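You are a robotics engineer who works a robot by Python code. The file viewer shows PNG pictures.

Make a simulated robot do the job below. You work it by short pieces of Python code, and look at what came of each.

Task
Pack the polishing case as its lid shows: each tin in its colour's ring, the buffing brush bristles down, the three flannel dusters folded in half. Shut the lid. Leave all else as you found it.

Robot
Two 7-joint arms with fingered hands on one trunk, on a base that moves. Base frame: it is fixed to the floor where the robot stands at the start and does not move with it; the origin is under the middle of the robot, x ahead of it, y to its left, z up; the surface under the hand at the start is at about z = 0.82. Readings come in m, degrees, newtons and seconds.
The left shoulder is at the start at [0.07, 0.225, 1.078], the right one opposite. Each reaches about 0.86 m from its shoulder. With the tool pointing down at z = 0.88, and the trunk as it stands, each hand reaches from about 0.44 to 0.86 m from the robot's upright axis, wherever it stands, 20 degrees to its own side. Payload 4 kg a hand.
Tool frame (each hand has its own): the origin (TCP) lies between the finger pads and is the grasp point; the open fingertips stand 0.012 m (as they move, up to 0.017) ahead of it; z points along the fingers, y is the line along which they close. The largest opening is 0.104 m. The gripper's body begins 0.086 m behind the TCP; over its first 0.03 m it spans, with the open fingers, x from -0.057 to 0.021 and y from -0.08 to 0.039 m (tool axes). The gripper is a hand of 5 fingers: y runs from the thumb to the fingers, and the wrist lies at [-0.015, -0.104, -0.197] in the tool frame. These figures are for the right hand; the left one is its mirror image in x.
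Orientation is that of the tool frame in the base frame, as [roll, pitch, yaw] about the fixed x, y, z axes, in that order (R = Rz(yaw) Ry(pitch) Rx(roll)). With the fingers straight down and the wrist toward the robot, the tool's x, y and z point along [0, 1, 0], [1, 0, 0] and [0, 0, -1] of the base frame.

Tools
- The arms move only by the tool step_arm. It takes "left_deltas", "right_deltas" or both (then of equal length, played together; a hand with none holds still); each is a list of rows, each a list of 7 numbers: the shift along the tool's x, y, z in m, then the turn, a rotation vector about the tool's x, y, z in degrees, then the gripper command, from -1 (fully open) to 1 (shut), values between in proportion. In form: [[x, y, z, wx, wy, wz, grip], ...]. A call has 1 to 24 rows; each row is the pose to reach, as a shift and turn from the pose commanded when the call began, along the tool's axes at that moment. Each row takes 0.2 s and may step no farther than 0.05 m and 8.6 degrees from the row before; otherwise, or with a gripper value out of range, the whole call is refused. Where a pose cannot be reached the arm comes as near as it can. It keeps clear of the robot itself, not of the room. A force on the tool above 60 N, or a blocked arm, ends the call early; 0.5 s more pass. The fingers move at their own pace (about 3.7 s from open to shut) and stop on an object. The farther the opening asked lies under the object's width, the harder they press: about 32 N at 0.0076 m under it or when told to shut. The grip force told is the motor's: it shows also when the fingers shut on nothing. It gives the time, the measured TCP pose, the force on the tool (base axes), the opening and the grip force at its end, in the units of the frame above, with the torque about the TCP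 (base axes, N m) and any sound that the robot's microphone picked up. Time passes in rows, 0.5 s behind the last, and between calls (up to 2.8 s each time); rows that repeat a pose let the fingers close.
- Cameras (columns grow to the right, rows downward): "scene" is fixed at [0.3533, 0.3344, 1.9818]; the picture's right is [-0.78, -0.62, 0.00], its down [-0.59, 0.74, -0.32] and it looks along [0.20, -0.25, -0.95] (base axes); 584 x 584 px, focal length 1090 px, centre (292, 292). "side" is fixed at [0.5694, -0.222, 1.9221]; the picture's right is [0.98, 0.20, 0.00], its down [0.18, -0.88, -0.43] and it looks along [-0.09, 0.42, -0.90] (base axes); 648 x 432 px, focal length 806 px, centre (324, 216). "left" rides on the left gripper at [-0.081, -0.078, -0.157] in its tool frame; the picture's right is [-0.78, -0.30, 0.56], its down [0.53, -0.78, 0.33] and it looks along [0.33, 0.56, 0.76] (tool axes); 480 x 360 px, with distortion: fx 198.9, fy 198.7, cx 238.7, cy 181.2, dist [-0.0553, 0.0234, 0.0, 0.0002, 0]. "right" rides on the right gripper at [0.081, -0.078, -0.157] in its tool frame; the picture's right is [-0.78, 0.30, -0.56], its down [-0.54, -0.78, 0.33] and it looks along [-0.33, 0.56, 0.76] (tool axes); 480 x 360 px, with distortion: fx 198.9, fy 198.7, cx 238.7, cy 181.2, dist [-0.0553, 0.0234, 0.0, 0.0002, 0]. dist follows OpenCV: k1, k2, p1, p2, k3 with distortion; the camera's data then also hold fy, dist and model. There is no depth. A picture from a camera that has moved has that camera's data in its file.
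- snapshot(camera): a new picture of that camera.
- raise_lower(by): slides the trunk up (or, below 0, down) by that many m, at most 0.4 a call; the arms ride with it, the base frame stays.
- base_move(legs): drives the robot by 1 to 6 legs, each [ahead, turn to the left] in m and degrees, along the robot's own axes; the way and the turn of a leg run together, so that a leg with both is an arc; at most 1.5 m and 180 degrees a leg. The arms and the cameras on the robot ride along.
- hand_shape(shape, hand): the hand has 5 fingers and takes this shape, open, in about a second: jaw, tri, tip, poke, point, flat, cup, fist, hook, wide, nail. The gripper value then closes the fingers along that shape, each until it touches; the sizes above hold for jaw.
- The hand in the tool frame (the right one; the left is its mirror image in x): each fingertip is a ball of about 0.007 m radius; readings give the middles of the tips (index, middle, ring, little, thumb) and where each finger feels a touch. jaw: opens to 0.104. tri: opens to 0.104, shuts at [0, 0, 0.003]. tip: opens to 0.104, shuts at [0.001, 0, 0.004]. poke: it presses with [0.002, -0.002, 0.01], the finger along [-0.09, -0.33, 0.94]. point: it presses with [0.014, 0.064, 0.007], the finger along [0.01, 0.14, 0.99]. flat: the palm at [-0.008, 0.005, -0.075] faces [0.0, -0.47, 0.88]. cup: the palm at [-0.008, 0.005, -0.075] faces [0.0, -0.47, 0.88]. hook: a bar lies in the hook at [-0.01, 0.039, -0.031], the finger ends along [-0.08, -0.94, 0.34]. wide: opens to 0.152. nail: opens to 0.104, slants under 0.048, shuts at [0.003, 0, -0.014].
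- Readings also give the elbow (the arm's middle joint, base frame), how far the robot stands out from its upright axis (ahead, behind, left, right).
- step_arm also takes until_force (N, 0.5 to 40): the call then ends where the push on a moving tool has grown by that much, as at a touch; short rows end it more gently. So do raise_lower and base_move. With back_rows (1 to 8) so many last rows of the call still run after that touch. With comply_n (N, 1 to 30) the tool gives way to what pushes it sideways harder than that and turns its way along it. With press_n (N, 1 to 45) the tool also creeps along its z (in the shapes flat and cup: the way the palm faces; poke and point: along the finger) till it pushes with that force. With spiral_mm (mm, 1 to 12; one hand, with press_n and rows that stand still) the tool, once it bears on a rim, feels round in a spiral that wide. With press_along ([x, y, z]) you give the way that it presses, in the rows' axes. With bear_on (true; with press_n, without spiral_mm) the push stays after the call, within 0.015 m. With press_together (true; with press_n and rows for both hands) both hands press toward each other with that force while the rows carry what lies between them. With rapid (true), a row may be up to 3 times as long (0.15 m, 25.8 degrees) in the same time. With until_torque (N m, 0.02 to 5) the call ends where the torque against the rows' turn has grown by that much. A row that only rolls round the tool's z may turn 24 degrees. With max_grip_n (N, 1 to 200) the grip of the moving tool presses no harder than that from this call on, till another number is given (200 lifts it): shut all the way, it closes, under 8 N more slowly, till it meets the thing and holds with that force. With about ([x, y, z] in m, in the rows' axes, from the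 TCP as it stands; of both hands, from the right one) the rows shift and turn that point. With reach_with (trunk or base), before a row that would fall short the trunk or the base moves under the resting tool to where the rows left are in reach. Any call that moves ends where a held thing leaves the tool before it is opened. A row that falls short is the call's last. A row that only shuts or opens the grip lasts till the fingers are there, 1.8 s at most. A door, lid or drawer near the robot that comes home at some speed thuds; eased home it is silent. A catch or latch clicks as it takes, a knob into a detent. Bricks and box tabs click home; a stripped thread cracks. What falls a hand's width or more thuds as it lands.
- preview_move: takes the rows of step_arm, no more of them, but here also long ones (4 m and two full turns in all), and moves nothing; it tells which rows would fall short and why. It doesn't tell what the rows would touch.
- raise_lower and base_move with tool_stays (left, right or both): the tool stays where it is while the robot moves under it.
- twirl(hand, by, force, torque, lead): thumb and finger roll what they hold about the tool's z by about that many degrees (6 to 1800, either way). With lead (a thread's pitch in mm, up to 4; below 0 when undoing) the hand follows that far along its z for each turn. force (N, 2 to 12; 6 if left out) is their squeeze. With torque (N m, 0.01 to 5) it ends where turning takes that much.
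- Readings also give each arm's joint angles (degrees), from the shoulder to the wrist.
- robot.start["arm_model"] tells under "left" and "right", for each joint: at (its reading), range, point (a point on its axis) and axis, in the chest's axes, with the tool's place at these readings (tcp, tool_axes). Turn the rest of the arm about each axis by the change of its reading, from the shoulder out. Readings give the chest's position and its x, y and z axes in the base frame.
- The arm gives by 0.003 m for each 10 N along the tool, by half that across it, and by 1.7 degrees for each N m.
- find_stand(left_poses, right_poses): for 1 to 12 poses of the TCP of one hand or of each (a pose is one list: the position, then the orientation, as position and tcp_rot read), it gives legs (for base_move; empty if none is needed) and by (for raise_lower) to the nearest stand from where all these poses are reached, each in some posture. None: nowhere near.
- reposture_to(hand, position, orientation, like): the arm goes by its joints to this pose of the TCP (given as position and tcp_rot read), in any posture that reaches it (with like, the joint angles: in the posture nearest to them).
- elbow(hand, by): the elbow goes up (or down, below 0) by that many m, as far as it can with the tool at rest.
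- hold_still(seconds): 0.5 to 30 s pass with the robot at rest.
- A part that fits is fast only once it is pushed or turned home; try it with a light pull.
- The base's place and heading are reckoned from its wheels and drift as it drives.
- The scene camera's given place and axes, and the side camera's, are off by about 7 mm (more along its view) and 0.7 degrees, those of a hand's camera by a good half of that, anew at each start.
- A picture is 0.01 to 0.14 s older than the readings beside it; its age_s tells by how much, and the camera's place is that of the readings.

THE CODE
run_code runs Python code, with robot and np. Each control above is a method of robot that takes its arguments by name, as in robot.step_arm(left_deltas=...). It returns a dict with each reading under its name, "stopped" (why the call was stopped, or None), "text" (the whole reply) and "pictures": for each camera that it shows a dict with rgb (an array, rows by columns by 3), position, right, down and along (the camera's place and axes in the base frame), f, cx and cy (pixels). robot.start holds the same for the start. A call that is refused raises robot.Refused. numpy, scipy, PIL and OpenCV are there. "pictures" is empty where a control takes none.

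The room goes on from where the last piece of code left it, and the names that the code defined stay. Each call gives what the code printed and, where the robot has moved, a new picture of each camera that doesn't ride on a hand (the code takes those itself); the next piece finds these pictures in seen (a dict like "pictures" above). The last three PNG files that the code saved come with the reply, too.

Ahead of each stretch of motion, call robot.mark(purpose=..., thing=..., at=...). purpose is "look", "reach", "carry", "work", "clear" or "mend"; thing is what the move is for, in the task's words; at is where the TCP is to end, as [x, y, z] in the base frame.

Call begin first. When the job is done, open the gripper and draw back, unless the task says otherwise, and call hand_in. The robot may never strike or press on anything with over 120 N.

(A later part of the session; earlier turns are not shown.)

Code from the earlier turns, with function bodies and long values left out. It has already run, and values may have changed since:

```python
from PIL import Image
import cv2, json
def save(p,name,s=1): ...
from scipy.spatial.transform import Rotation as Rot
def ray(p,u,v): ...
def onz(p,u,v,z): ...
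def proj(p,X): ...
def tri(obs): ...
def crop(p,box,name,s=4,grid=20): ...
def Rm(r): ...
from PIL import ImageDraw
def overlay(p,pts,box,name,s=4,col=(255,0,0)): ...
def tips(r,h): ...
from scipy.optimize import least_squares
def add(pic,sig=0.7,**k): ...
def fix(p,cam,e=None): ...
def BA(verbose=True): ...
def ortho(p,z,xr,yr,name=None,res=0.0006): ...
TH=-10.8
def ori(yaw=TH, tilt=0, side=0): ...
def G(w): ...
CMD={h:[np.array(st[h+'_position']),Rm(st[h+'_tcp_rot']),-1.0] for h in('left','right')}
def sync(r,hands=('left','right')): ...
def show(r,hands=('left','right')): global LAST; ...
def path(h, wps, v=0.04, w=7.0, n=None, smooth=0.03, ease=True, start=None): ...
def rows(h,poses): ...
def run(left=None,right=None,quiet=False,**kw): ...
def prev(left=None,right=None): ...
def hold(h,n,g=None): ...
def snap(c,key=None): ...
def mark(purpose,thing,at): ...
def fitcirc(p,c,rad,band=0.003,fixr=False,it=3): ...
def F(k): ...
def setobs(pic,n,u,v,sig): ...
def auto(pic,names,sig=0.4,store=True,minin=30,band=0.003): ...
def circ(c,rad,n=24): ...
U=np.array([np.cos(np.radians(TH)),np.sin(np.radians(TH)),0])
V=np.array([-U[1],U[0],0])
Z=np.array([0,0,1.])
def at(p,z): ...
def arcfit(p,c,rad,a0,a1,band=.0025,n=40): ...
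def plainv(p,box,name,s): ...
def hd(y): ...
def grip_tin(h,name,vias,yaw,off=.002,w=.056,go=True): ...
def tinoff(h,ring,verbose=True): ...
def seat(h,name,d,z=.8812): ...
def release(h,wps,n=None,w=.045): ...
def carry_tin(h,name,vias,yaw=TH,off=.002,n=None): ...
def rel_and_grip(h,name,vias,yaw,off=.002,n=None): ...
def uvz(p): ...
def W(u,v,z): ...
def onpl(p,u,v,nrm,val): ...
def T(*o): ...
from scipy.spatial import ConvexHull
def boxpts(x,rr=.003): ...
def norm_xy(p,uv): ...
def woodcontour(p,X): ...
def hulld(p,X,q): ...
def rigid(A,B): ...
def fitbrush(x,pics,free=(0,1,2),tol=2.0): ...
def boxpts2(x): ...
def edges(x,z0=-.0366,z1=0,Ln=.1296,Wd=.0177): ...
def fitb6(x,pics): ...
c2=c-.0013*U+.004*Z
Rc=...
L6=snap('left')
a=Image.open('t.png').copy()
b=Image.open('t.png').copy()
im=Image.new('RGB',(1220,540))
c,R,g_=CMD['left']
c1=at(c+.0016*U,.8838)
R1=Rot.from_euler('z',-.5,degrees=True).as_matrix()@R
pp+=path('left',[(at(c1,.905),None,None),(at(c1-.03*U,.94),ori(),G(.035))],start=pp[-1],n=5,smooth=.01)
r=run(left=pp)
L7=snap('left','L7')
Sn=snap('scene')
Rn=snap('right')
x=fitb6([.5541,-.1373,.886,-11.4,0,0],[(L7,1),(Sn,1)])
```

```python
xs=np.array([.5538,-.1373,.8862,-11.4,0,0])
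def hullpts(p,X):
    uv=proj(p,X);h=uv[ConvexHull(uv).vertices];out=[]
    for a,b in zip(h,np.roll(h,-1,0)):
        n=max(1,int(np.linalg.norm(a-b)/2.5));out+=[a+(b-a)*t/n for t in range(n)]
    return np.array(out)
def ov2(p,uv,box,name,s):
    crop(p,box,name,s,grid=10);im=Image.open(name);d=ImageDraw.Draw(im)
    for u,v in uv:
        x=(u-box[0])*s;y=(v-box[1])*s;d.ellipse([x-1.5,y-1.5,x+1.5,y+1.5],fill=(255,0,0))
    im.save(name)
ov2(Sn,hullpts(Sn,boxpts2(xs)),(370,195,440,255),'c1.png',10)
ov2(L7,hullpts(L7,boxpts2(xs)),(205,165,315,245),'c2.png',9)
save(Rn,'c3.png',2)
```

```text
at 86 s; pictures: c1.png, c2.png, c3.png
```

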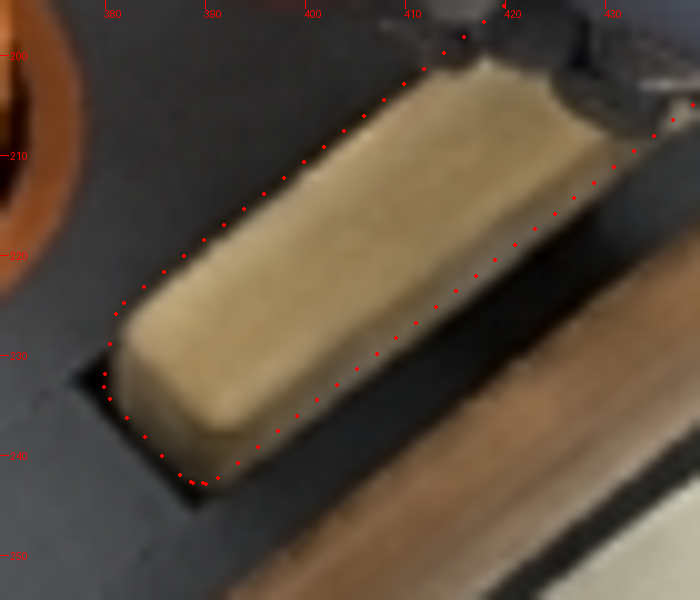

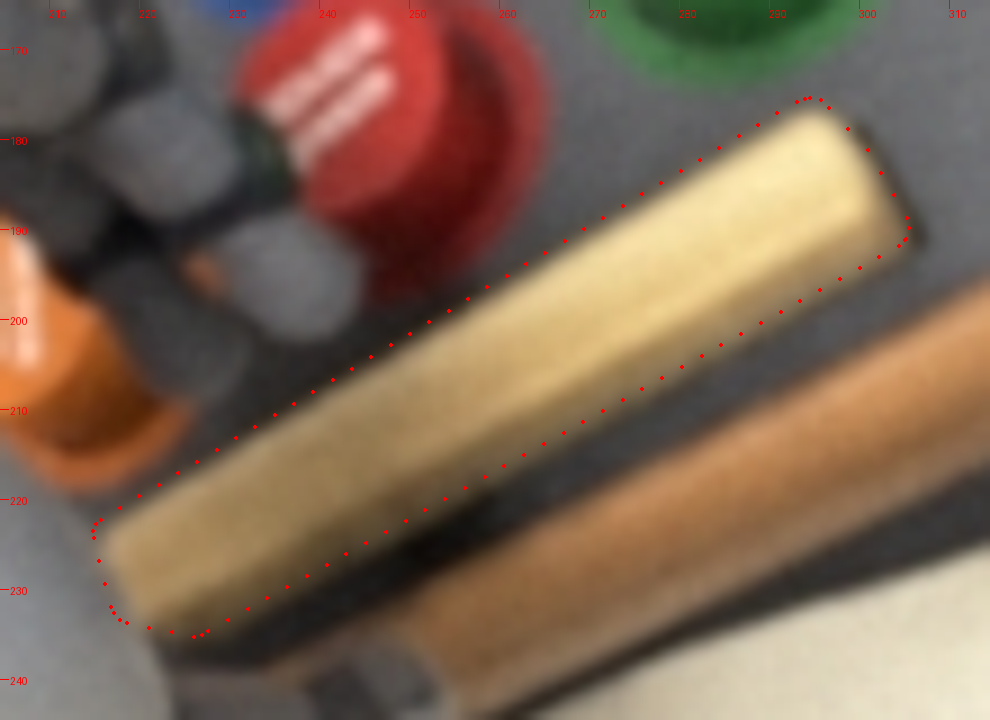

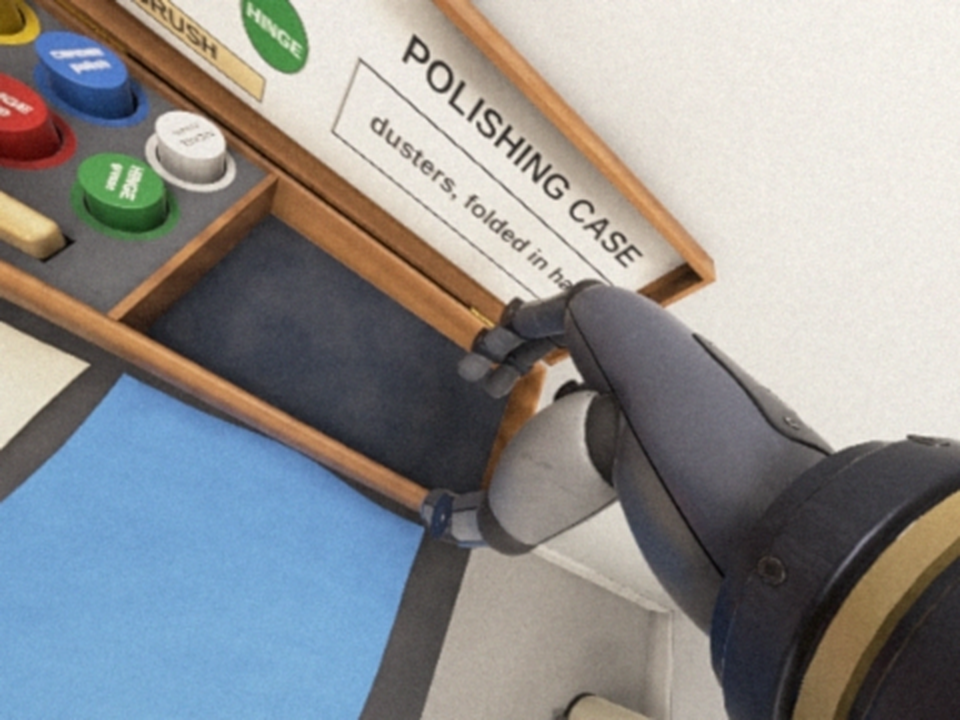

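```python
def pose6(p,R): return [*map(float,p),*map(float,Rot.from_matrix(R).as_euler('xyz',degrees=True))]
DC=dict(blue=(.406,-.278),cream=(.404,-.0066),pink=(.404,.262))
HS=.095;TOE=12;VC=-.293
def pair(u,v,z,tilt=0,hs=HS,toe=TOE):
    return (W(u,v+hs,z),ori(TH-toe,tilt)),(W(u,v-hs,z),ori(TH+toe,tilt))
def fs(lst):
    Ls=[pose6(*pair(*a)[0]) for a in lst];Rs=[pose6(*pair(*a)[1]) for a in lst]
    return robot.find_stand(left_poses=Ls,right_poses=Rs)['text']
lay=[(.55,VC,1.0,15),(.70,VC,.94,25),(.585,VC,.855,20)]
for k,(u,v) in DC.items():
    print(k,fs([(u,v,.832),(u,v,.98)]))
    print(k,'+lay',fs([(u,v,.832),(u,v,.98)]+lay))
print('lay',fs(lay))
print('all',fs([(u,v,z) for u,v in DC.values() for z in(.832,.98)]+lay))
```

```text
blue legs: []
by: 0.0
blue +lay legs: [[0.0, -90.0], [0.075, 0.0], [0.0, 75.0]]
by: 0.0
cream legs: [[-0.075, 0.0]]
by: 0.0
cream +lay legs: [[0.0, -90.0], [0.15, 0.0], [0.0, 90.0]]
by: 0.0
pink legs: []
by: 0.1
pink +lay legs: [[0.0, -45.0], [0.1061, 0.0], [0.0, 45.0]]
by: 0.2
lay legs: [[0.0, -45.0], [0.1061, 0.0], [0.0, 45.0]]
by: 0.0
all legs: None
by: None
at 86 s; pictures: scene, side
```

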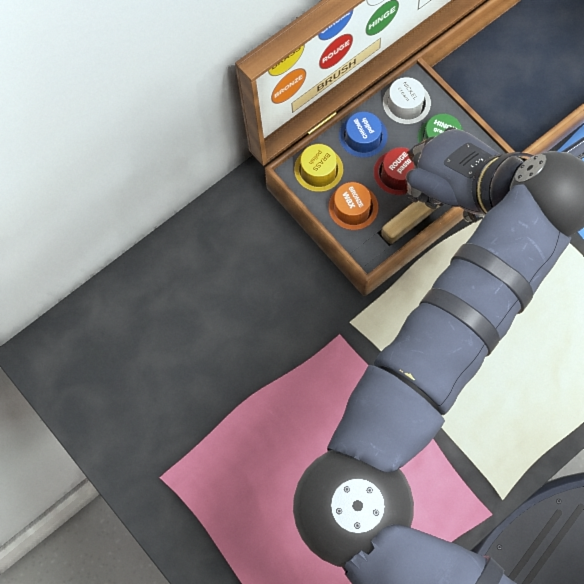

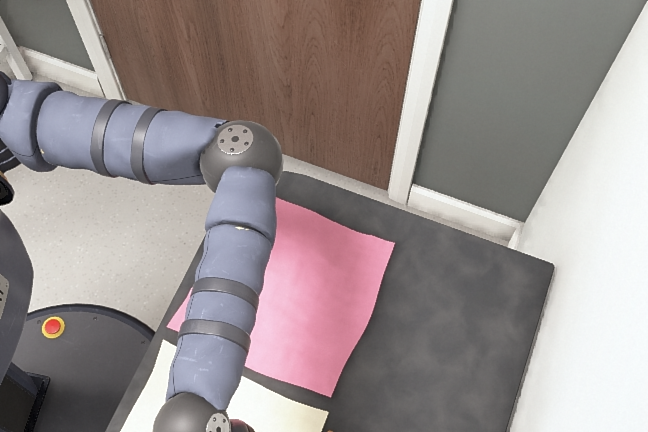

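```python
import time
def xf(p,R,head=0,dz=0,bx=0,by=0):
    Rz=Rot.from_euler('z',-head,degrees=True).as_matrix();return Rz@(p-[bx,by,dz]),Rz@R
def pv(lst,**k):
    Ls=[(*xf(*pair(*a)[0],**k),0) for a in lst];Rs=[(*xf(*pair(*a)[1],**k),0) for a in lst]
    r=robot.preview_move(left_deltas=rows('left',Ls),right_deltas=rows('right',Rs))
    return [l for l in r['text'].split('\n') if 'fingertips' not in l]
t0=time.time()
for head in(-11,-20,-28):
    for dz in(0,.1,.2):
        for k,(u,v) in DC.items():
            print(head,dz,k,pv([(u,v,.96),(u,v,.832),(u,v,.99),(.45,VC,1.0,5)]+lay,head=head,dz=dz))
print(time.time()-t0)
```

```text
-11 0 blue ['every row is in reach']
-11 0 cream ['every row is in reach']
-11 0 pink ['every row is in reach']
-11 0.1 blue ['every row is in reach']
-11 0.1 cream ['every row is in reach']
-11 0.1 pink ['every row is in reach']
-11 0.2 blue ['every row is in reach']
-11 0.2 cream ['right hand would fall short: row 2 (row 2: joint 5 at its end (1 is at the shoulder); short by 0.038 m and 0.0 degrees; another posture of the arm reaches the last pose; with reach_with the robot looks for a place from which the rows are in reach)']
-11 0.2 pink ['every row is in reach']
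-20 0 blue ['every row is in reach']
-20 0 cream ['left hand would fall short: row 1, 2, 3 (row 1: joint 4 at its end (1 is at the shoulder); short by 0.005 m and 0.0 degrees; another posture of the arm reaches the last pose; with reach_with the robot looks for a place from which the rows are in reach)']
-20 0 pink ['every row is in reach']
-20 0.1 blue ['every row is in reach']
-20 0.1 cream ['left hand would fall short: row 1, 2, 3 (row 1: joint 4 at its end (1 is at the shoulder); short by 0.025 m and 1.0 degrees; another posture of the arm reaches the last pose; with reach_with the robot looks for a place from which the rows are in reach)']
-20 0.1 pink ['left hand would fall short: row 1, 4, 5 (row 1: joint 4 at its end (1 is at the shoulder); short by 0.198 m and 3.0 degrees; another posture of the arm reaches the last pose; with reach_with the robot looks for a place from which the rows are in reach)']
-20 0.2 blue ['every row is in reach']
-20 0.2 cream ['right hand would fall short: row 2 (row 2: joint 5 at its end (1 is at the shoulder); short by 0.004 m and 0.0 degrees; another posture of the arm reaches the last pose; with reach_with the robot looks for a place from which the rows are in reach)']
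-20 0.2 pink ['left hand would fall short: row 4 (row 4: joint 4 at its end (1 is at the shoulder); short by 0.441 m and 4.0 degrees; another posture of the arm reaches the last pose; with reach_with the robot looks for a place from which the rows are in reach)']
-28 0 blue ['right hand would fall short: row 6 (row 6: joint 7 at its end (1 is at the shoulder); short by 0.044 m and 3.0 degrees; another posture of the arm reaches the last pose; with reach_with the robot looks for a place from which the rows are in reach)']
-28 0 cream ['left hand would fall short: row 1, 2, 3 (row 1: joint 4 at its end (1 is at the shoulder); short by 0.062 m and 3.0 degrees; another posture of the arm reaches the last pose; with reach_with the robot looks for a place from which the rows are in reach)', 'right hand would fall short: row 6 (row 6: joint 7 at its end (1 is at the shoulder); short by 0.044 m and 3.0 degrees; another posture of the arm reaches the last pose; with reach_with the robot looks for a place from which the rows are in reach)']
-28 0 pink ['left hand would fall short: row 1, 2, 3, 4 (row 1: joint 4 at its end (1 is at the shoulder); short by 0.3 m and 7.0 degrees; another posture of the arm reaches the last pose; with reach_with the robot looks for a place from which the rows are in reach)', 'right hand would fall short: row 1, 2, 3, 6 (row 1: the arm would meet the other arm; short by 0.083 m and 5.0 degrees; another posture of the arm reaches the last pose; with reach_with the robot looks for a place from which the rows are in reach)']
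-28 0.1 blue ['right hand would fall short: row 6 (row 6: joint 7 at its end (1 is at the shoulder); short by 0.034 m and 2.0 degrees; another posture of the arm reaches the last pose; with reach_with the robot looks for a place from which the rows are in reach)']
-28 0.1 cream ['left hand would fall short: row 1, 2, 3, 4 (row 1: joint 4 at its end (1 is at the shoulder); short by 0.083 m and 3.0 degrees; another posture of the arm reaches the last pose; with reach_with the robot looks for a place from which the rows are in reach)', 'right hand would fall short: row 6 (row 6: joint 7 at its end (1 is at the shoulder); short by 0.034 m and 2.0 degrees; another posture of the arm reaches the last pose; with reach_with the robot looks for a place from which the rows are in reach)']
-28 0.1 pink ['left hand would fall short: row 1, 2, 3, 4 (row 1: joint 4 at its end (1 is at the shoulder); short by 0.324 m and 8.0 degrees; another posture of the arm reaches the last pose; with reach_with the robot looks for a place from which the rows are in reach)', 'right hand would fall short: row 1, 2, 3, 4, 6 (row 1: the arm would meet the other arm; short by 0.1 m and 5.0 degrees; another posture of the arm reaches the last pose; with reach_with the robot looks for a place from which the rows are in reach)']
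-28 0.2 blue ['every row is in reach']
-28 0.2 cream ['left hand would fall short: row 1, 3, 4 (row 1: joint 4 at its end (1 is at the shoulder); short by 0.057 m and 2.0 degrees; another posture of the arm reaches the last pose; with reach_with the robot looks for a place from which the rows are in reach)']
-28 0.2 pink ['left hand would fall short: row 1, 2, 3, 4 (row 1: joint 4 at its end (1 is at the shoulder); short by 0.333 m and 8.0 degrees; another posture of the arm reaches the last pose; with reach_with the robot looks for a place from which the rows are in reach)', "right hand would fall short: row 1, 2, 3, 4 (row 1: the arm would meet the robot's body; short by 0.016 m and 1.0 degrees; another posture of the arm reaches the last pose; with reach_with the robot looks for a place from which the rows are in reach)"]
8.870262145996094
at 86 s; pictures: scene, side
```

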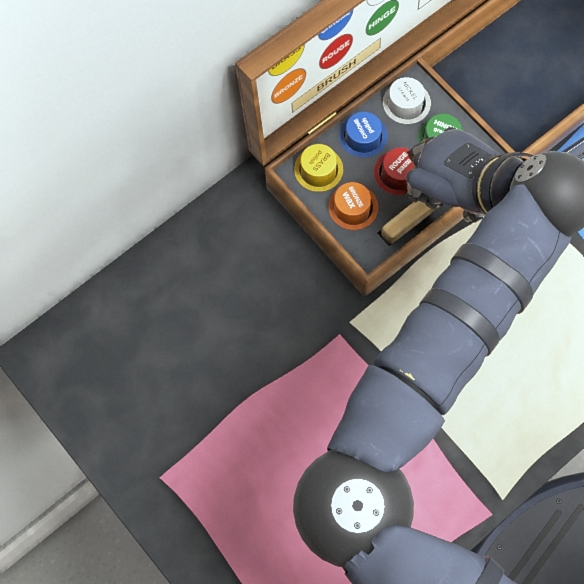

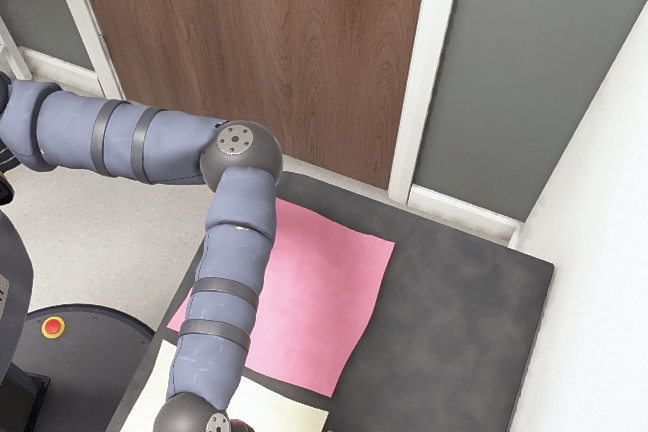

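```python
for head in(0,-6,-9,-13):
    for dz in(0,.05):
        for k,(u,v) in DC.items():
            print(head,dz,k,[s[:150] for s in pv([(u,v,.96),(u,v,.832),(u,v,.99),(.45,VC,1.0,5)]+lay,head=head,dz=dz)])
Rn=snap('right');Ln=snap('left')
def orthouv(p,z,ur,vr,name=None,res=.0005):
    q=dict(p);M=np.stack([U,V,Z]);
    for k in('position','right','down','along'): q[k]=M@p[k]
    return ortho(q,z,ur,vr,name,res)
orthouv(Rn,.822,(.25,.75),(-.5,-.1),'c1.png');orthouv(Ln,.822,(.25,.75),(-.5,.15),'c2.png');orthouv(F('S9'),.822,(.22,.6),(-.3,.45),'c3.png',.0006)
```

```text
0 0 blue ["left hand would fall short: row 4, 5, 6, 7 (row 4: the arm would meet the robot's body; short by 0.022 m and 2.0 degrees; no clear posture reaches the"]
0 0 cream ["left hand would fall short: row 4, 5, 6, 7 (row 4: the arm would meet the robot's body; short by 0.006 m and 0.0 degrees; no clear posture reaches the", 'right hand would fall short: row 1, 2, 3, 4 (row 1: joint 4 at its end (1 is at the shoulder); short by 0.041 m and 2.0 degrees; another posture of th']
0 0 pink ["left hand would fall short: row 4, 5, 6, 7 (row 4: the arm would meet the robot's body; short by 0.007 m and 0.0 degrees; no clear posture reaches the"]
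0 0.05 blue ["left hand would fall short: row 4, 6, 7 (row 4: the arm would meet the robot's body; short by 0.006 m and 1.0 degrees; no clear posture reaches the la"]
0 0.05 cream ["left hand would fall short: row 6, 7 (row 6: the arm would meet the robot's body; short by 0.162 m and 10.0 degrees; no clear posture reaches the last", 'right hand would fall short: row 1, 2, 3, 4 (row 1: joint 4 at its end (1 is at the shoulder); short by 0.07 m and 3.0 degrees; another posture of the']
0 0.05 pink ['left hand would fall short: row 4, 5, 6, 7 (row 4: the arm would meet the other arm; short by 0.082 m and 0.0 degrees; no clear posture reaches the la', 'right hand would fall short: row 4 (row 4: joint 4 at its end (1 is at the shoulder); short by 0.312 m and 3.0 degrees; another posture of the arm rea']
-6 0 blue ['every row is in reach']
-6 0 cream ['right hand would fall short: row 2, 3 (row 2: joint 4 at its end (1 is at the shoulder); short by 0.086 m and 0.0 degrees; another posture of the arm ']
-6 0 pink ['every row is in reach']
-6 0.05 blue ["left hand would fall short: row 6 (row 6: the arm would meet the robot's body; short by 0.008 m and 0.0 degrees; another posture of the arm reaches th"]
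-6 0.05 cream ["left hand would fall short: row 6 (row 6: the arm would meet the robot's body; short by 0.006 m and 0.0 degrees; another posture of the arm reaches th", 'right hand would fall short: row 1, 2, 3, 4 (row 1: joint 4 at its end (1 is at the shoulder); short by 0.011 m and 1.0 degrees; another posture of th']
-6 0.05 pink ["left hand would fall short: row 6 (row 6: the arm would meet the robot's body; short by 0.006 m and 0.0 degrees; another posture of the arm reaches th"]
-9 0 blue ['every row is in reach']
-9 0 cream ['every row is in reach']
-9 0 pink ['every row is in reach']
-9 0.05 blue ['every row is in reach']
-9 0.05 cream ['every row is in reach']
-9 0.05 pink ['every row is in reach']
-13 0 blue ['every row is in reach']
-13 0 cream ['every row is in reach']
-13 0 pink ['every row is in reach']
-13 0.05 blue ['every row is in reach']
-13 0.05 cream ['every row is in reach']
-13 0.05 pink ['every row is in reach']
at 86 s; pictures: scene, side, c1.png, c2.png, c3.png
```

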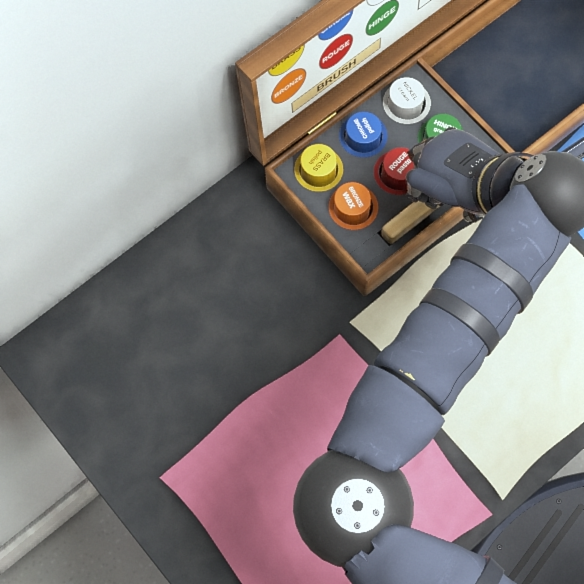

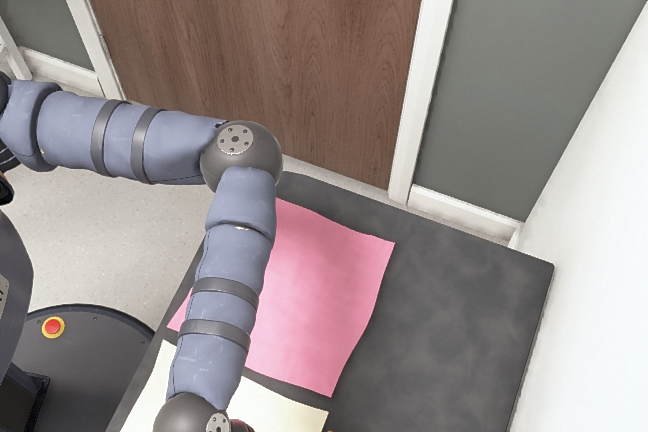

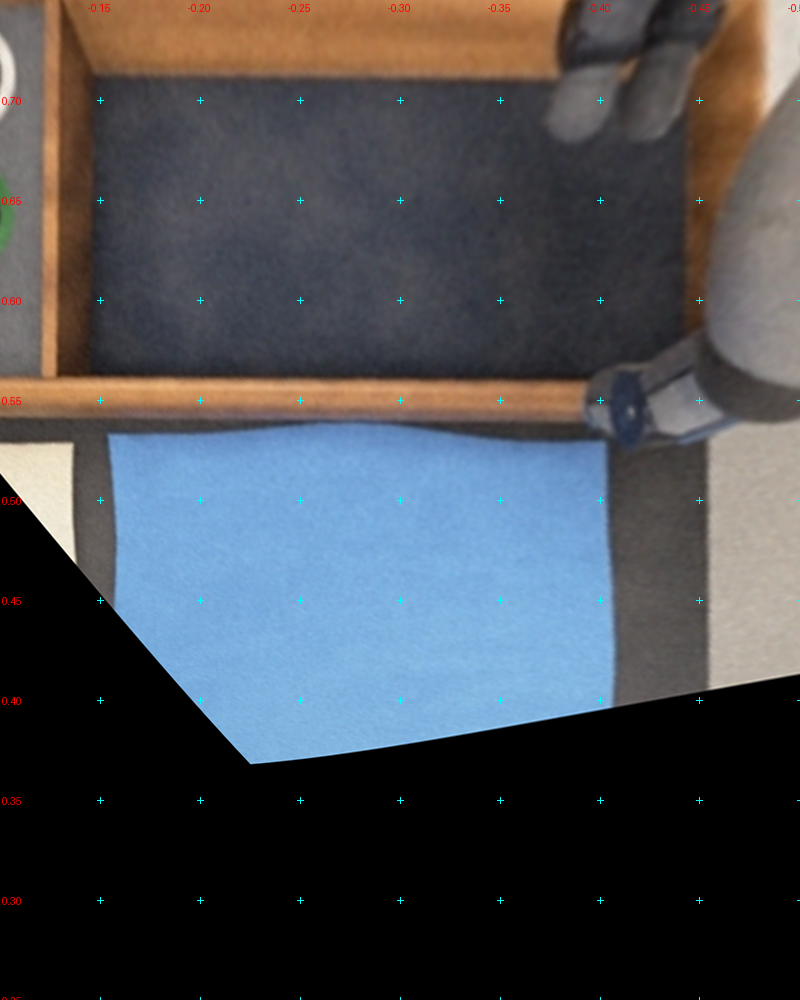

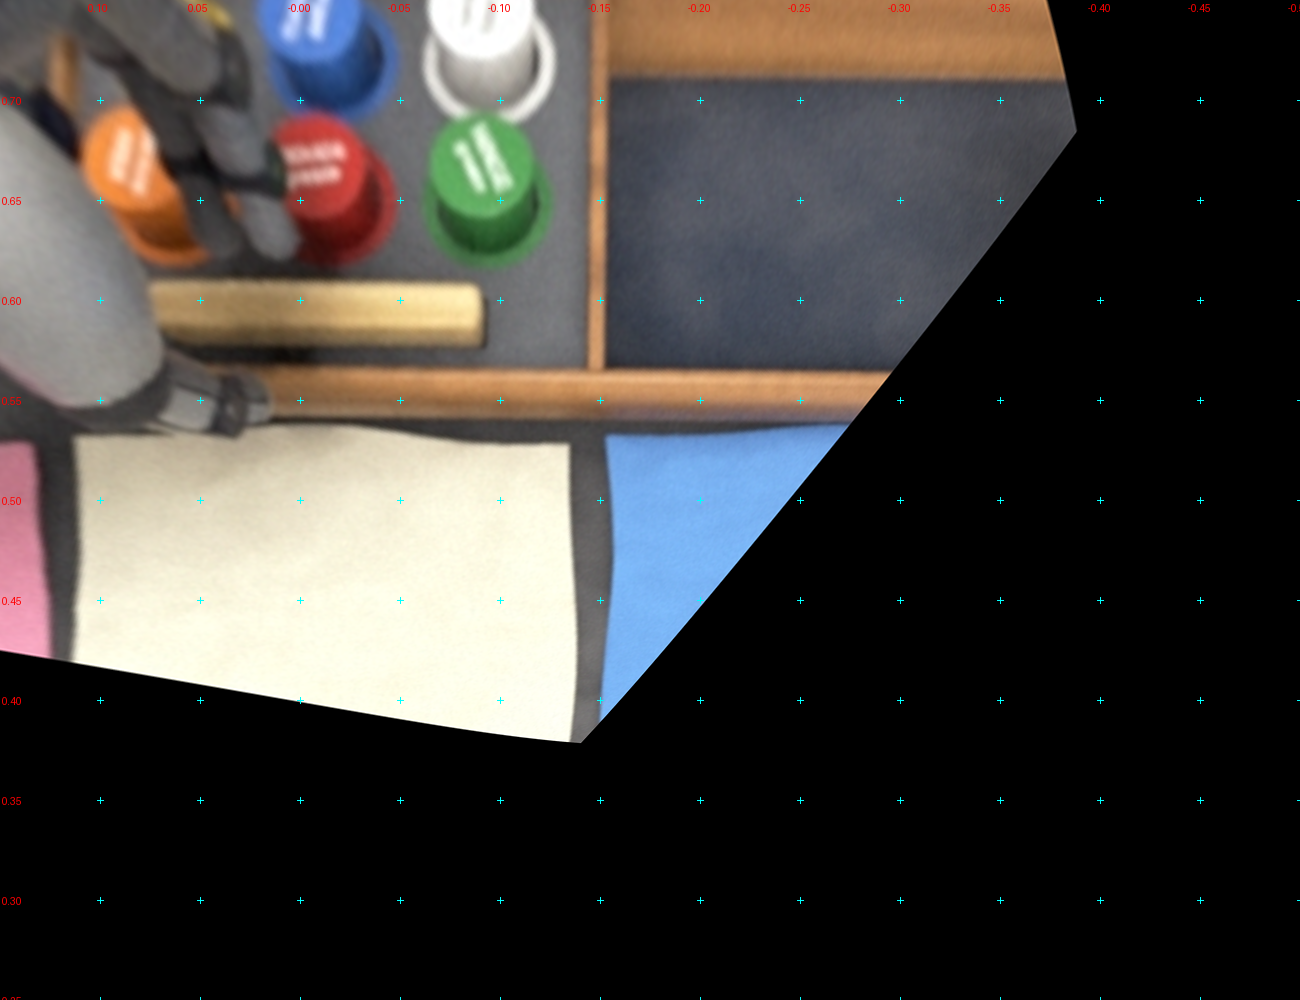

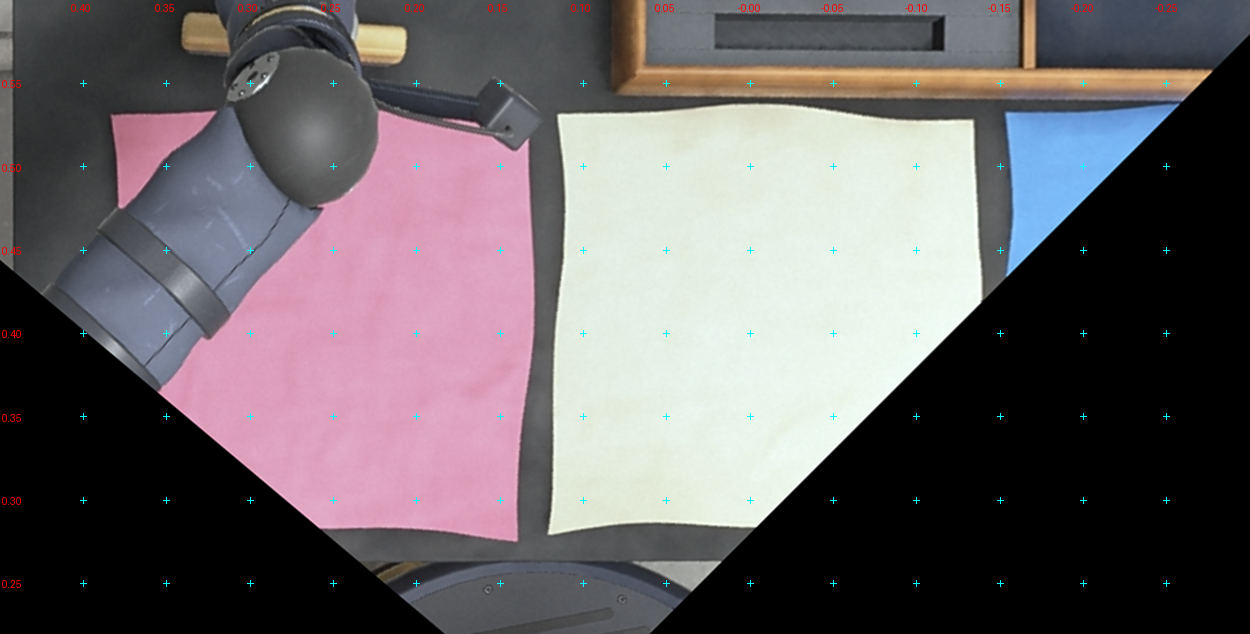

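```python
for nm,u,v in[('corner',334,305),('skirt',280,281),('skirt2',330,345),('obj',287,352),('obj2',335,358)]:
    print(nm,[uvz(onz(Rn,u,v,z)) for z in(0,.4)])
crop(Rn,(200,260,400,360),'c1.png',5)
```

```text
corner [array([ 0.7932, -1.9739,  0.    ]), array([ 0.6807, -1.3763,  0.4   ])]
skirt [array([ 0.7715, -1.3307,  0.    ]), array([ 0.6665, -0.9559,  0.4   ])]
skirt2 [array([ 0.5102, -1.9457,  0.    ]), array([ 0.4958, -1.3578,  0.4   ])]
obj [array([ 0.3848, -1.5028,  0.    ]), array([ 0.4138, -1.0684,  0.4   ])]
obj2 [array([ 0.4436, -2.0123,  0.    ]), array([ 0.4522, -1.4014,  0.4   ])]
at 86 s; pictures: c1.png
```

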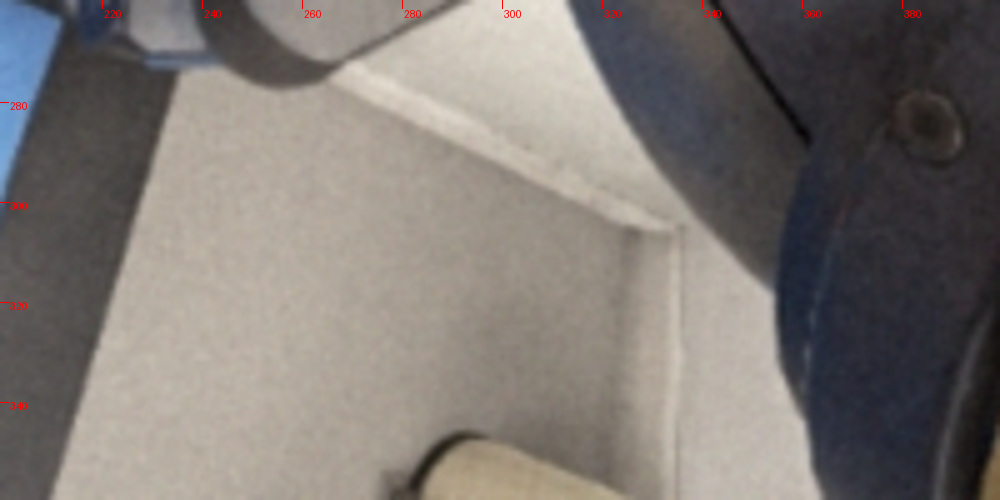

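```python
mark('reach','blue duster',W(.406,-.183,.835))
r=robot.base_move(legs=[[0,-12]]);sync(r);show(r);print(r['robot x, y, heading'])
def both(wl,wr,n,smooth=.03,ease=True):
    return dict(left=path('left',wl,n=n,smooth=smooth,ease=ease),right=path('right',wr,n=n,smooth=smooth,ease=ease))
def pinchposes(u,v,z,du=.0015):
    (pl,Rl),(pr,Rr)=pair(u,v,z);return (pl+du*U,Rl),(pr-du*U,Rr)
(pl,Rl),(pr,Rr)=pinchposes(.4065,-.2785,.87)
m=both([(W(.42,-.175,.92),Rl,G(.045)),(pl,None,None)],[(W(.415,-.385,.92),Rr,G(.045)),(pr,None,None)],9)
q=prev(**m)
if 'every row is in reach' in q['text']:
    r=run(**m)
    Rn=snap('right');Ln=snap('left')
    a=orthouv(Rn,.822,(.25,.75),(-.5,-.05));b=orthouv(Ln,.822,(.25,.75),(-.5,-.05))
    im=Image.new('RGB',(1800,1000));im.paste(b,(0,0));im.paste(a,(900,0));im.save('c1.png')
    Image.fromarray(np.hstack([Ln['rgb'],Rn['rgb']])).resize((1728,648),Image.LANCZOS).save('c2.png')
```

```text
t 87.4 stopped None
left [0.485, -0.2386, 0.9396] [-179.7, 0.0, 67.3] F [2.3, -0.1, 1.9] w 0.0353 gf 0.0 q [95.9, 1.1, -86.0, 89.3, 60.0, -86.2, 77.9] elb [0.434, 0.123, 1.113]
right [0.3734, -0.5106, 0.9989] [-179.5, -0.1, 67.5] F [-1.9, -0.3, 0.7] w 0.0559 gf 0.1 q [95.6, 86.0, -73.0, 115.9, -103.2, 82.0, -140.3] elb [-0.007, -0.5641, 1.088]
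[-0.0016, -0.0004, -12.1]
every row is in reach
left fingertips at the last pose, as now bent (base frame): [[0.387, -0.273, 0.866], [0.393, -0.258, 0.866], [0.37, -0.23, 0.926], [0.373, -0.22, 0.932], [0.343, -0.246, 0.867]]
right fingertips at the last pose, as now bent (base frame): [[0.363, -0.433, 0.866], [0.363, -0.451, 0.866], [0.322, -0.467, 0.926], [0.321, -0.478, 0.932], [0.292, -0.443, 0.867]]
t 89.6 stopped None
left [0.3664, -0.257, 0.8701] [179.9, 0.2, 67.2] F [1.6, -0.7, 1.3] w 0.0439 gf 0.1 q [90.7, -7.9, -92.2, 101.1, 53.5, -93.0, 98.2] elb [0.419, 0.074, 1.08]
right [0.3277, -0.4427, 0.8699] [-179.8, 0.1, 91.2] F [0.6, -0.2, 1.7] w 0.0451 gf 0.0 q [81.6, 97.9, -84.3, 130.9, -105.6, 53.1, -154.9] elb [-0.072, -0.552, 1.082]
at 90 s; pictures: scene, side, c1.png, c2.png
```

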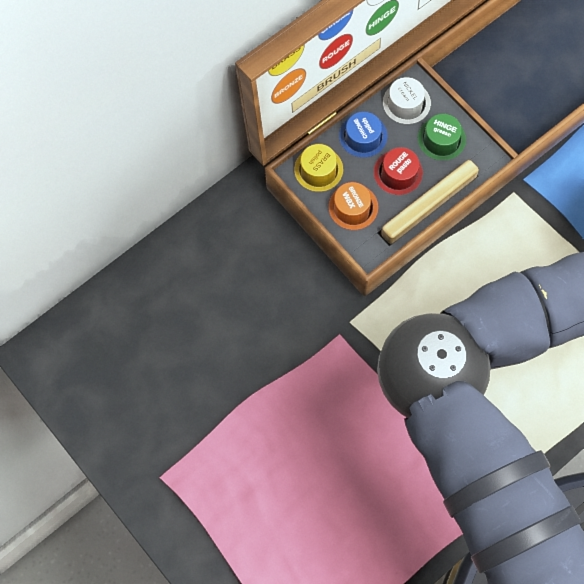

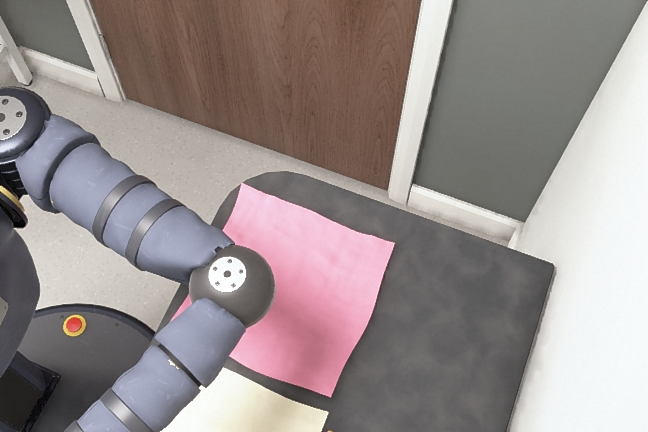

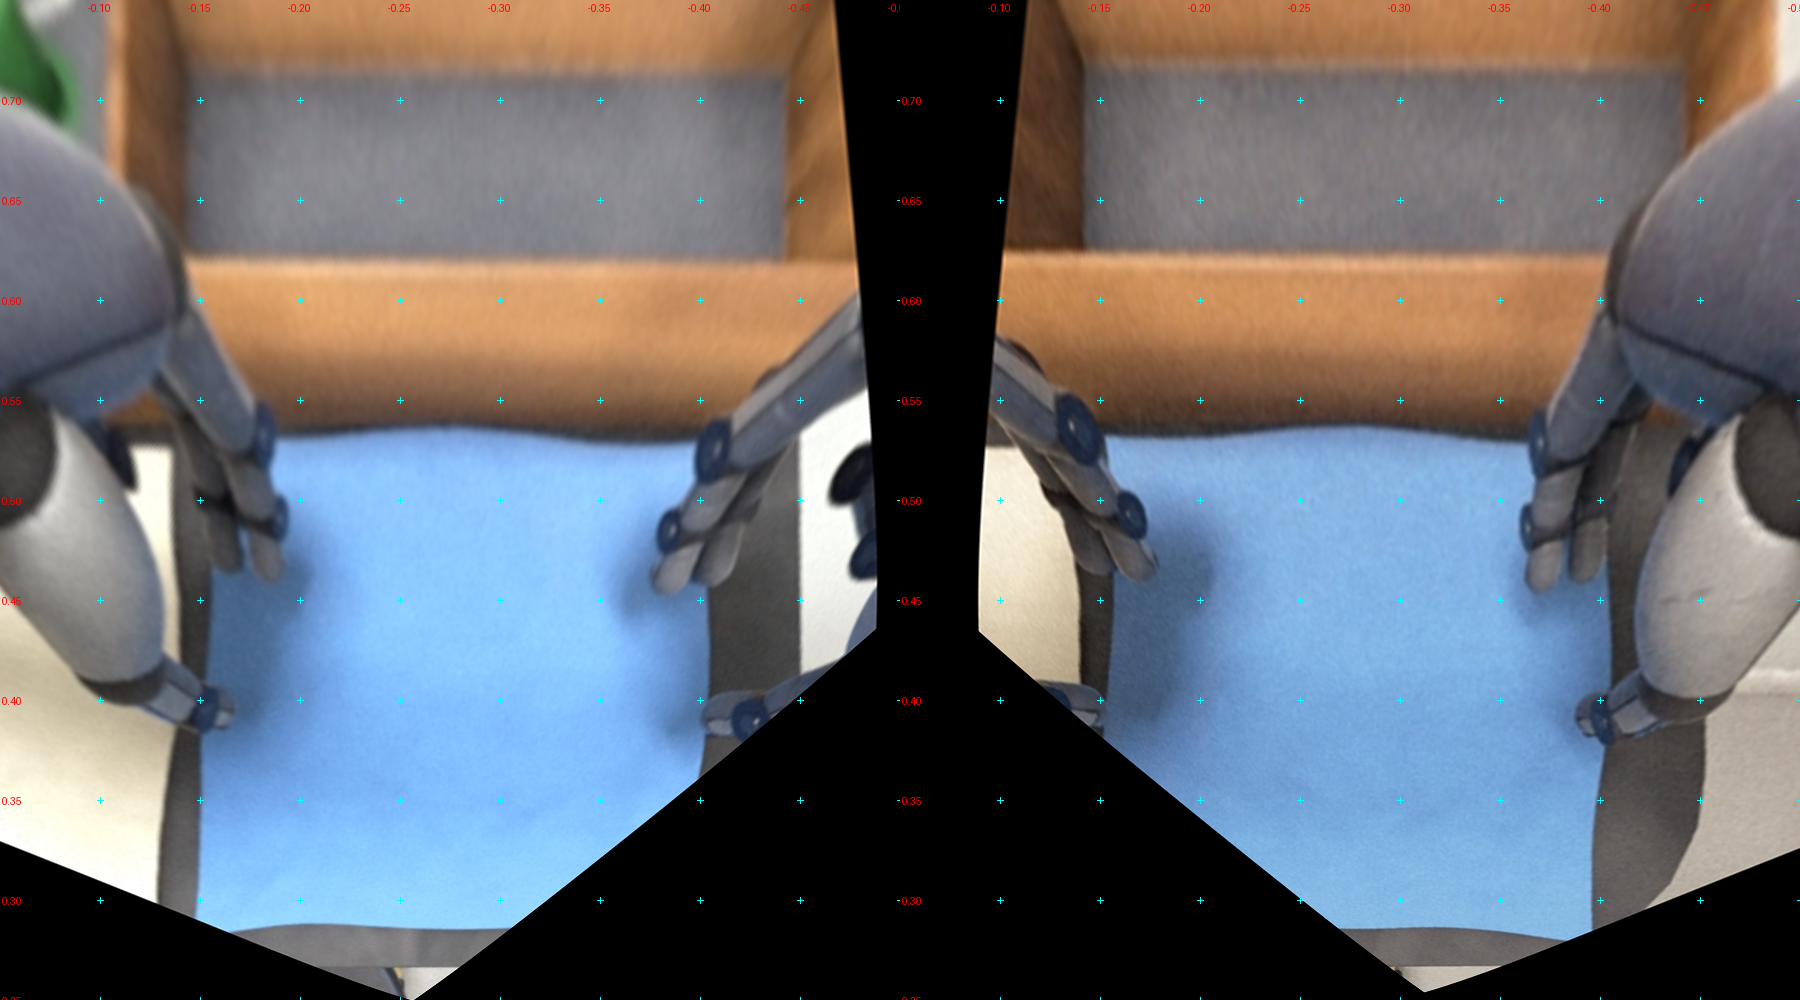

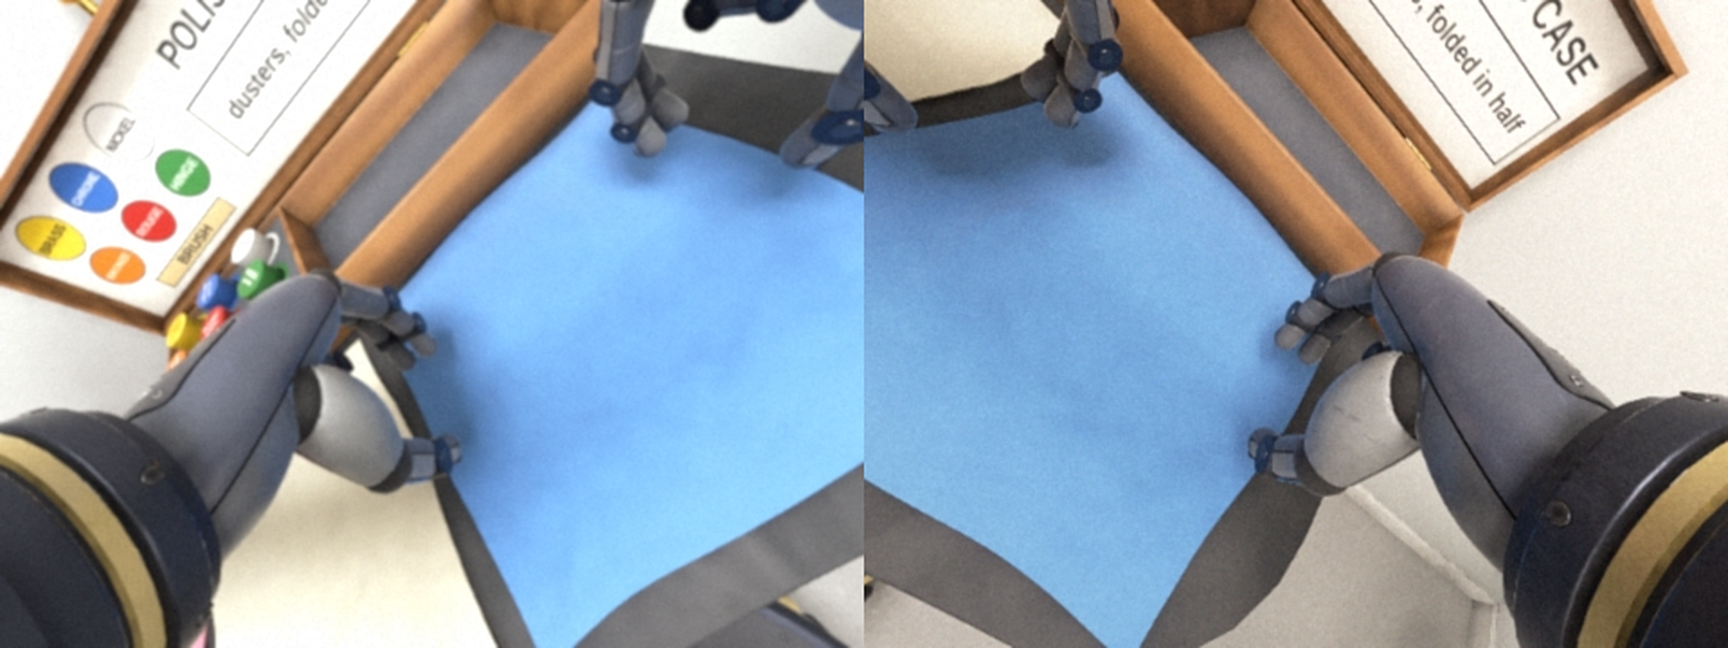

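```python
(pl,Rl),(pr,Rr)=pinchposes(.4075,-.2785,.835,du=.002)
mark('reach','blue duster',at(pl,.832))
r=run(**both([(pl,Rl,None)],[(pr,Rr,None)],4))
mark('work','blue duster',at(pl,.832))
r=run(left=hold('left',4)+hold('left',3,1.0),right=hold('right',4)+hold('right',3,1.0),press_n=5,max_grip_n=25)
print(r['left_fingertips'],r['right_fingertips'])
def hands(name='c2.png',s=1.8):
    global Ln,Rn
    Rn=snap('right');Ln=snap('left')
    Image.fromarray(np.hstack([Ln['rgb'],Rn['rgb']])).resize((int(960*s),int(360*s)),Image.LANCZOS).save(name)
hands()
```

```text
t 90.8 stopped None
left [0.3677, -0.2568, 0.8347] [179.9, 0.2, 67.2] F [1.5, 0.4, 1.7] w 0.0439 gf 0.0 q [84.8, -7.7, -94.1, 100.5, 47.6, -92.6, 97.9] elb [0.418, 0.075, 1.047]
right [0.3285, -0.4429, 0.8351] [-179.8, 0.0, 91.1] F [-1.4, 0.4, 1.4] w 0.0451 gf 0.1 q [77.9, 97.0, -88.4, 130.2, -112.2, 47.3, -152.0] elb [-0.067, -0.553, 1.082]
off target {'left': array([-0.0002,  0.0005, -0.0045])}
t 97.2 stopped None
left [0.3677, -0.2565, 0.8305] [179.9, 0.3, 67.3] F [-0.4, -2.0, 4.9] w 0.0 gf 25.2 q [84.3, -7.7, -94.5, 100.4, 47.0, -92.3, 98.1] elb [0.418, 0.075, 1.044]
right [0.3291, -0.4423, 0.8321] [-180.0, 0.1, 91.2] F [2.5, 0.6, 4.7] w 0.0017 gf 25.6 q [77.4, 96.9, -88.6, 130.0, -113.0, 46.5, -151.7] elb [-0.066, -0.553, 1.082]
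[[-0.0092, -0.0002, 0.004], [0.0092, -0.0005, 0.0012], [0.0245, -0.0035, -0.0662], [0.037, -0.0047, -0.0699], [-0.0009, 0.0022, 0.001]] [[0.0078, 0.0118, 0.0027], [-0.0091, -0.0027, 0.0029], [-0.0247, -0.0049, -0.0654], [-0.0369, -0.0048, -0.071], [0.004, 0.0012, -0.0012]]
at 97 s; pictures: scene, side, c2.png
```

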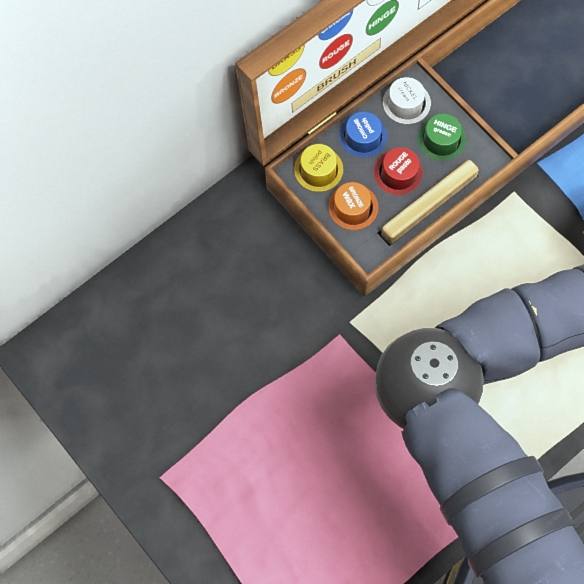

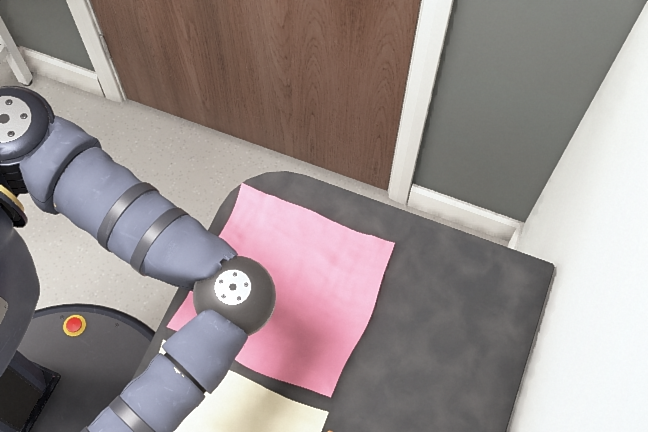

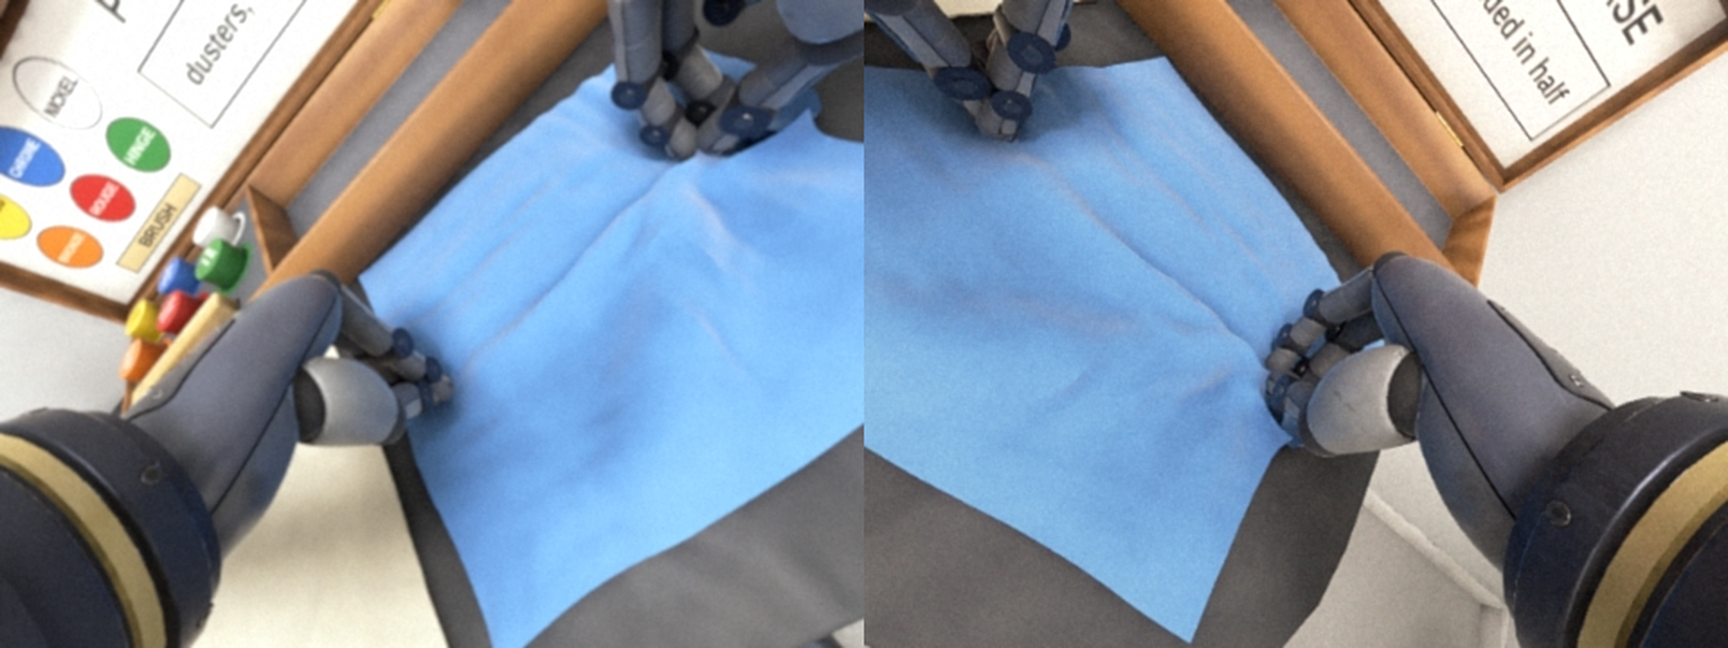

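```python
def orth2(z=.822,ur=(.25,.75),vr=(-.5,-.05),name='c1.png',res=.0005):
    a=orthouv(Rn,z,ur,vr,res=res);b=orthouv(Ln,z,ur,vr,res=res)
    im=Image.new('RGB',(2*a.width,a.height));im.paste(b,(0,0));im.paste(a,(a.width,0));im.save(name)
orth2(ur=(.25,.6))
def two(p1,b1,p2,b2,s,name):
    crop(p1,b1,'t0.png',s,grid=0);a=Image.open('t0.png').copy();crop(p2,b2,'t0.png',s,grid=0);b=Image.open('t0.png').copy()
    im=Image.new('RGB',(a.width+b.width,max(a.height,b.height)));im.paste(a,(0,0));im.paste(b,(a.width,0));im.save(name)
    import os;os.remove('t0.png')
two(Ln,(195,170,295,260),Rn,(30,20,130,110),8,'c2.png');two(Ln,(340,20,470,120),Rn,(190,160,290,260),7,'c3.png')
print(r['text'])
```

```text
clock: 97.2
left_position: [0.3677, -0.2565, 0.8305]
left_tcp_rot: [179.9, 0.3, 67.3]
left_wrist_force: [-0.4, -2.0, 4.9]
left_mean force: [0.26, -0.75, 3.59]
left_torque: [0.24, 0.14, 0.09]
left_gripper_width: 0.0
left_grasp_force: 25.2
left_shape: tri
left_fingertips: [[-0.0092, -0.0002, 0.004], [0.0092, -0.0005, 0.0012], [0.0245, -0.0035, -0.0662], [0.037, -0.0047, -0.0699], [-0.0009, 0.0022, 0.001]]
left_joint angles: [84.3, -7.7, -94.5, 100.4, 47.0, -92.3, 98.1]
left_elbow: [0.418, 0.075, 1.044]
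right_position: [0.3291, -0.4423, 0.8321]
right_tcp_rot: [-180.0, 0.1, 91.2]
right_wrist_force: [2.5, 0.6, 4.7]
right_mean force: [0.23, 0.79, 4.3]
right_torque: [0.27, -0.24, 0.05]
right_gripper_width: 0.0017
right_grasp_force: 25.6
right_shape: tri
right_fingertips: [[0.0078, 0.0118, 0.0027], [-0.0091, -0.0027, 0.0029], [-0.0247, -0.0049, -0.0654], [-0.0369, -0.0048, -0.071], [0.004, 0.0012, -0.0012]]
right_joint angles: [77.4, 96.9, -88.6, 130.0, -113.0, 46.5, -151.7]
right_elbow: [-0.066, -0.553, 1.082]
left joints allow a turn about the tool's z of: [160.0, -40.0]
right joints allow a turn about the tool's z of: [340.0, -10.0]
trunk travel left (down, up): [-0.573, 0.367]
robot x, y, heading: [-0.0016, -0.0004, -12.1]
stands out: [0.46, 0.27, 0.31, 0.62]
chest position: [-0.0001, 0.0003, 1.0776]
chest axes: [[0.9779, -0.2093, 0.0001], [0.2093, 0.9779, -0.0003], [-0.0001, 0.0003, 1.0]]
at 97 s; pictures: c1.png, c2.png, c3.png
```

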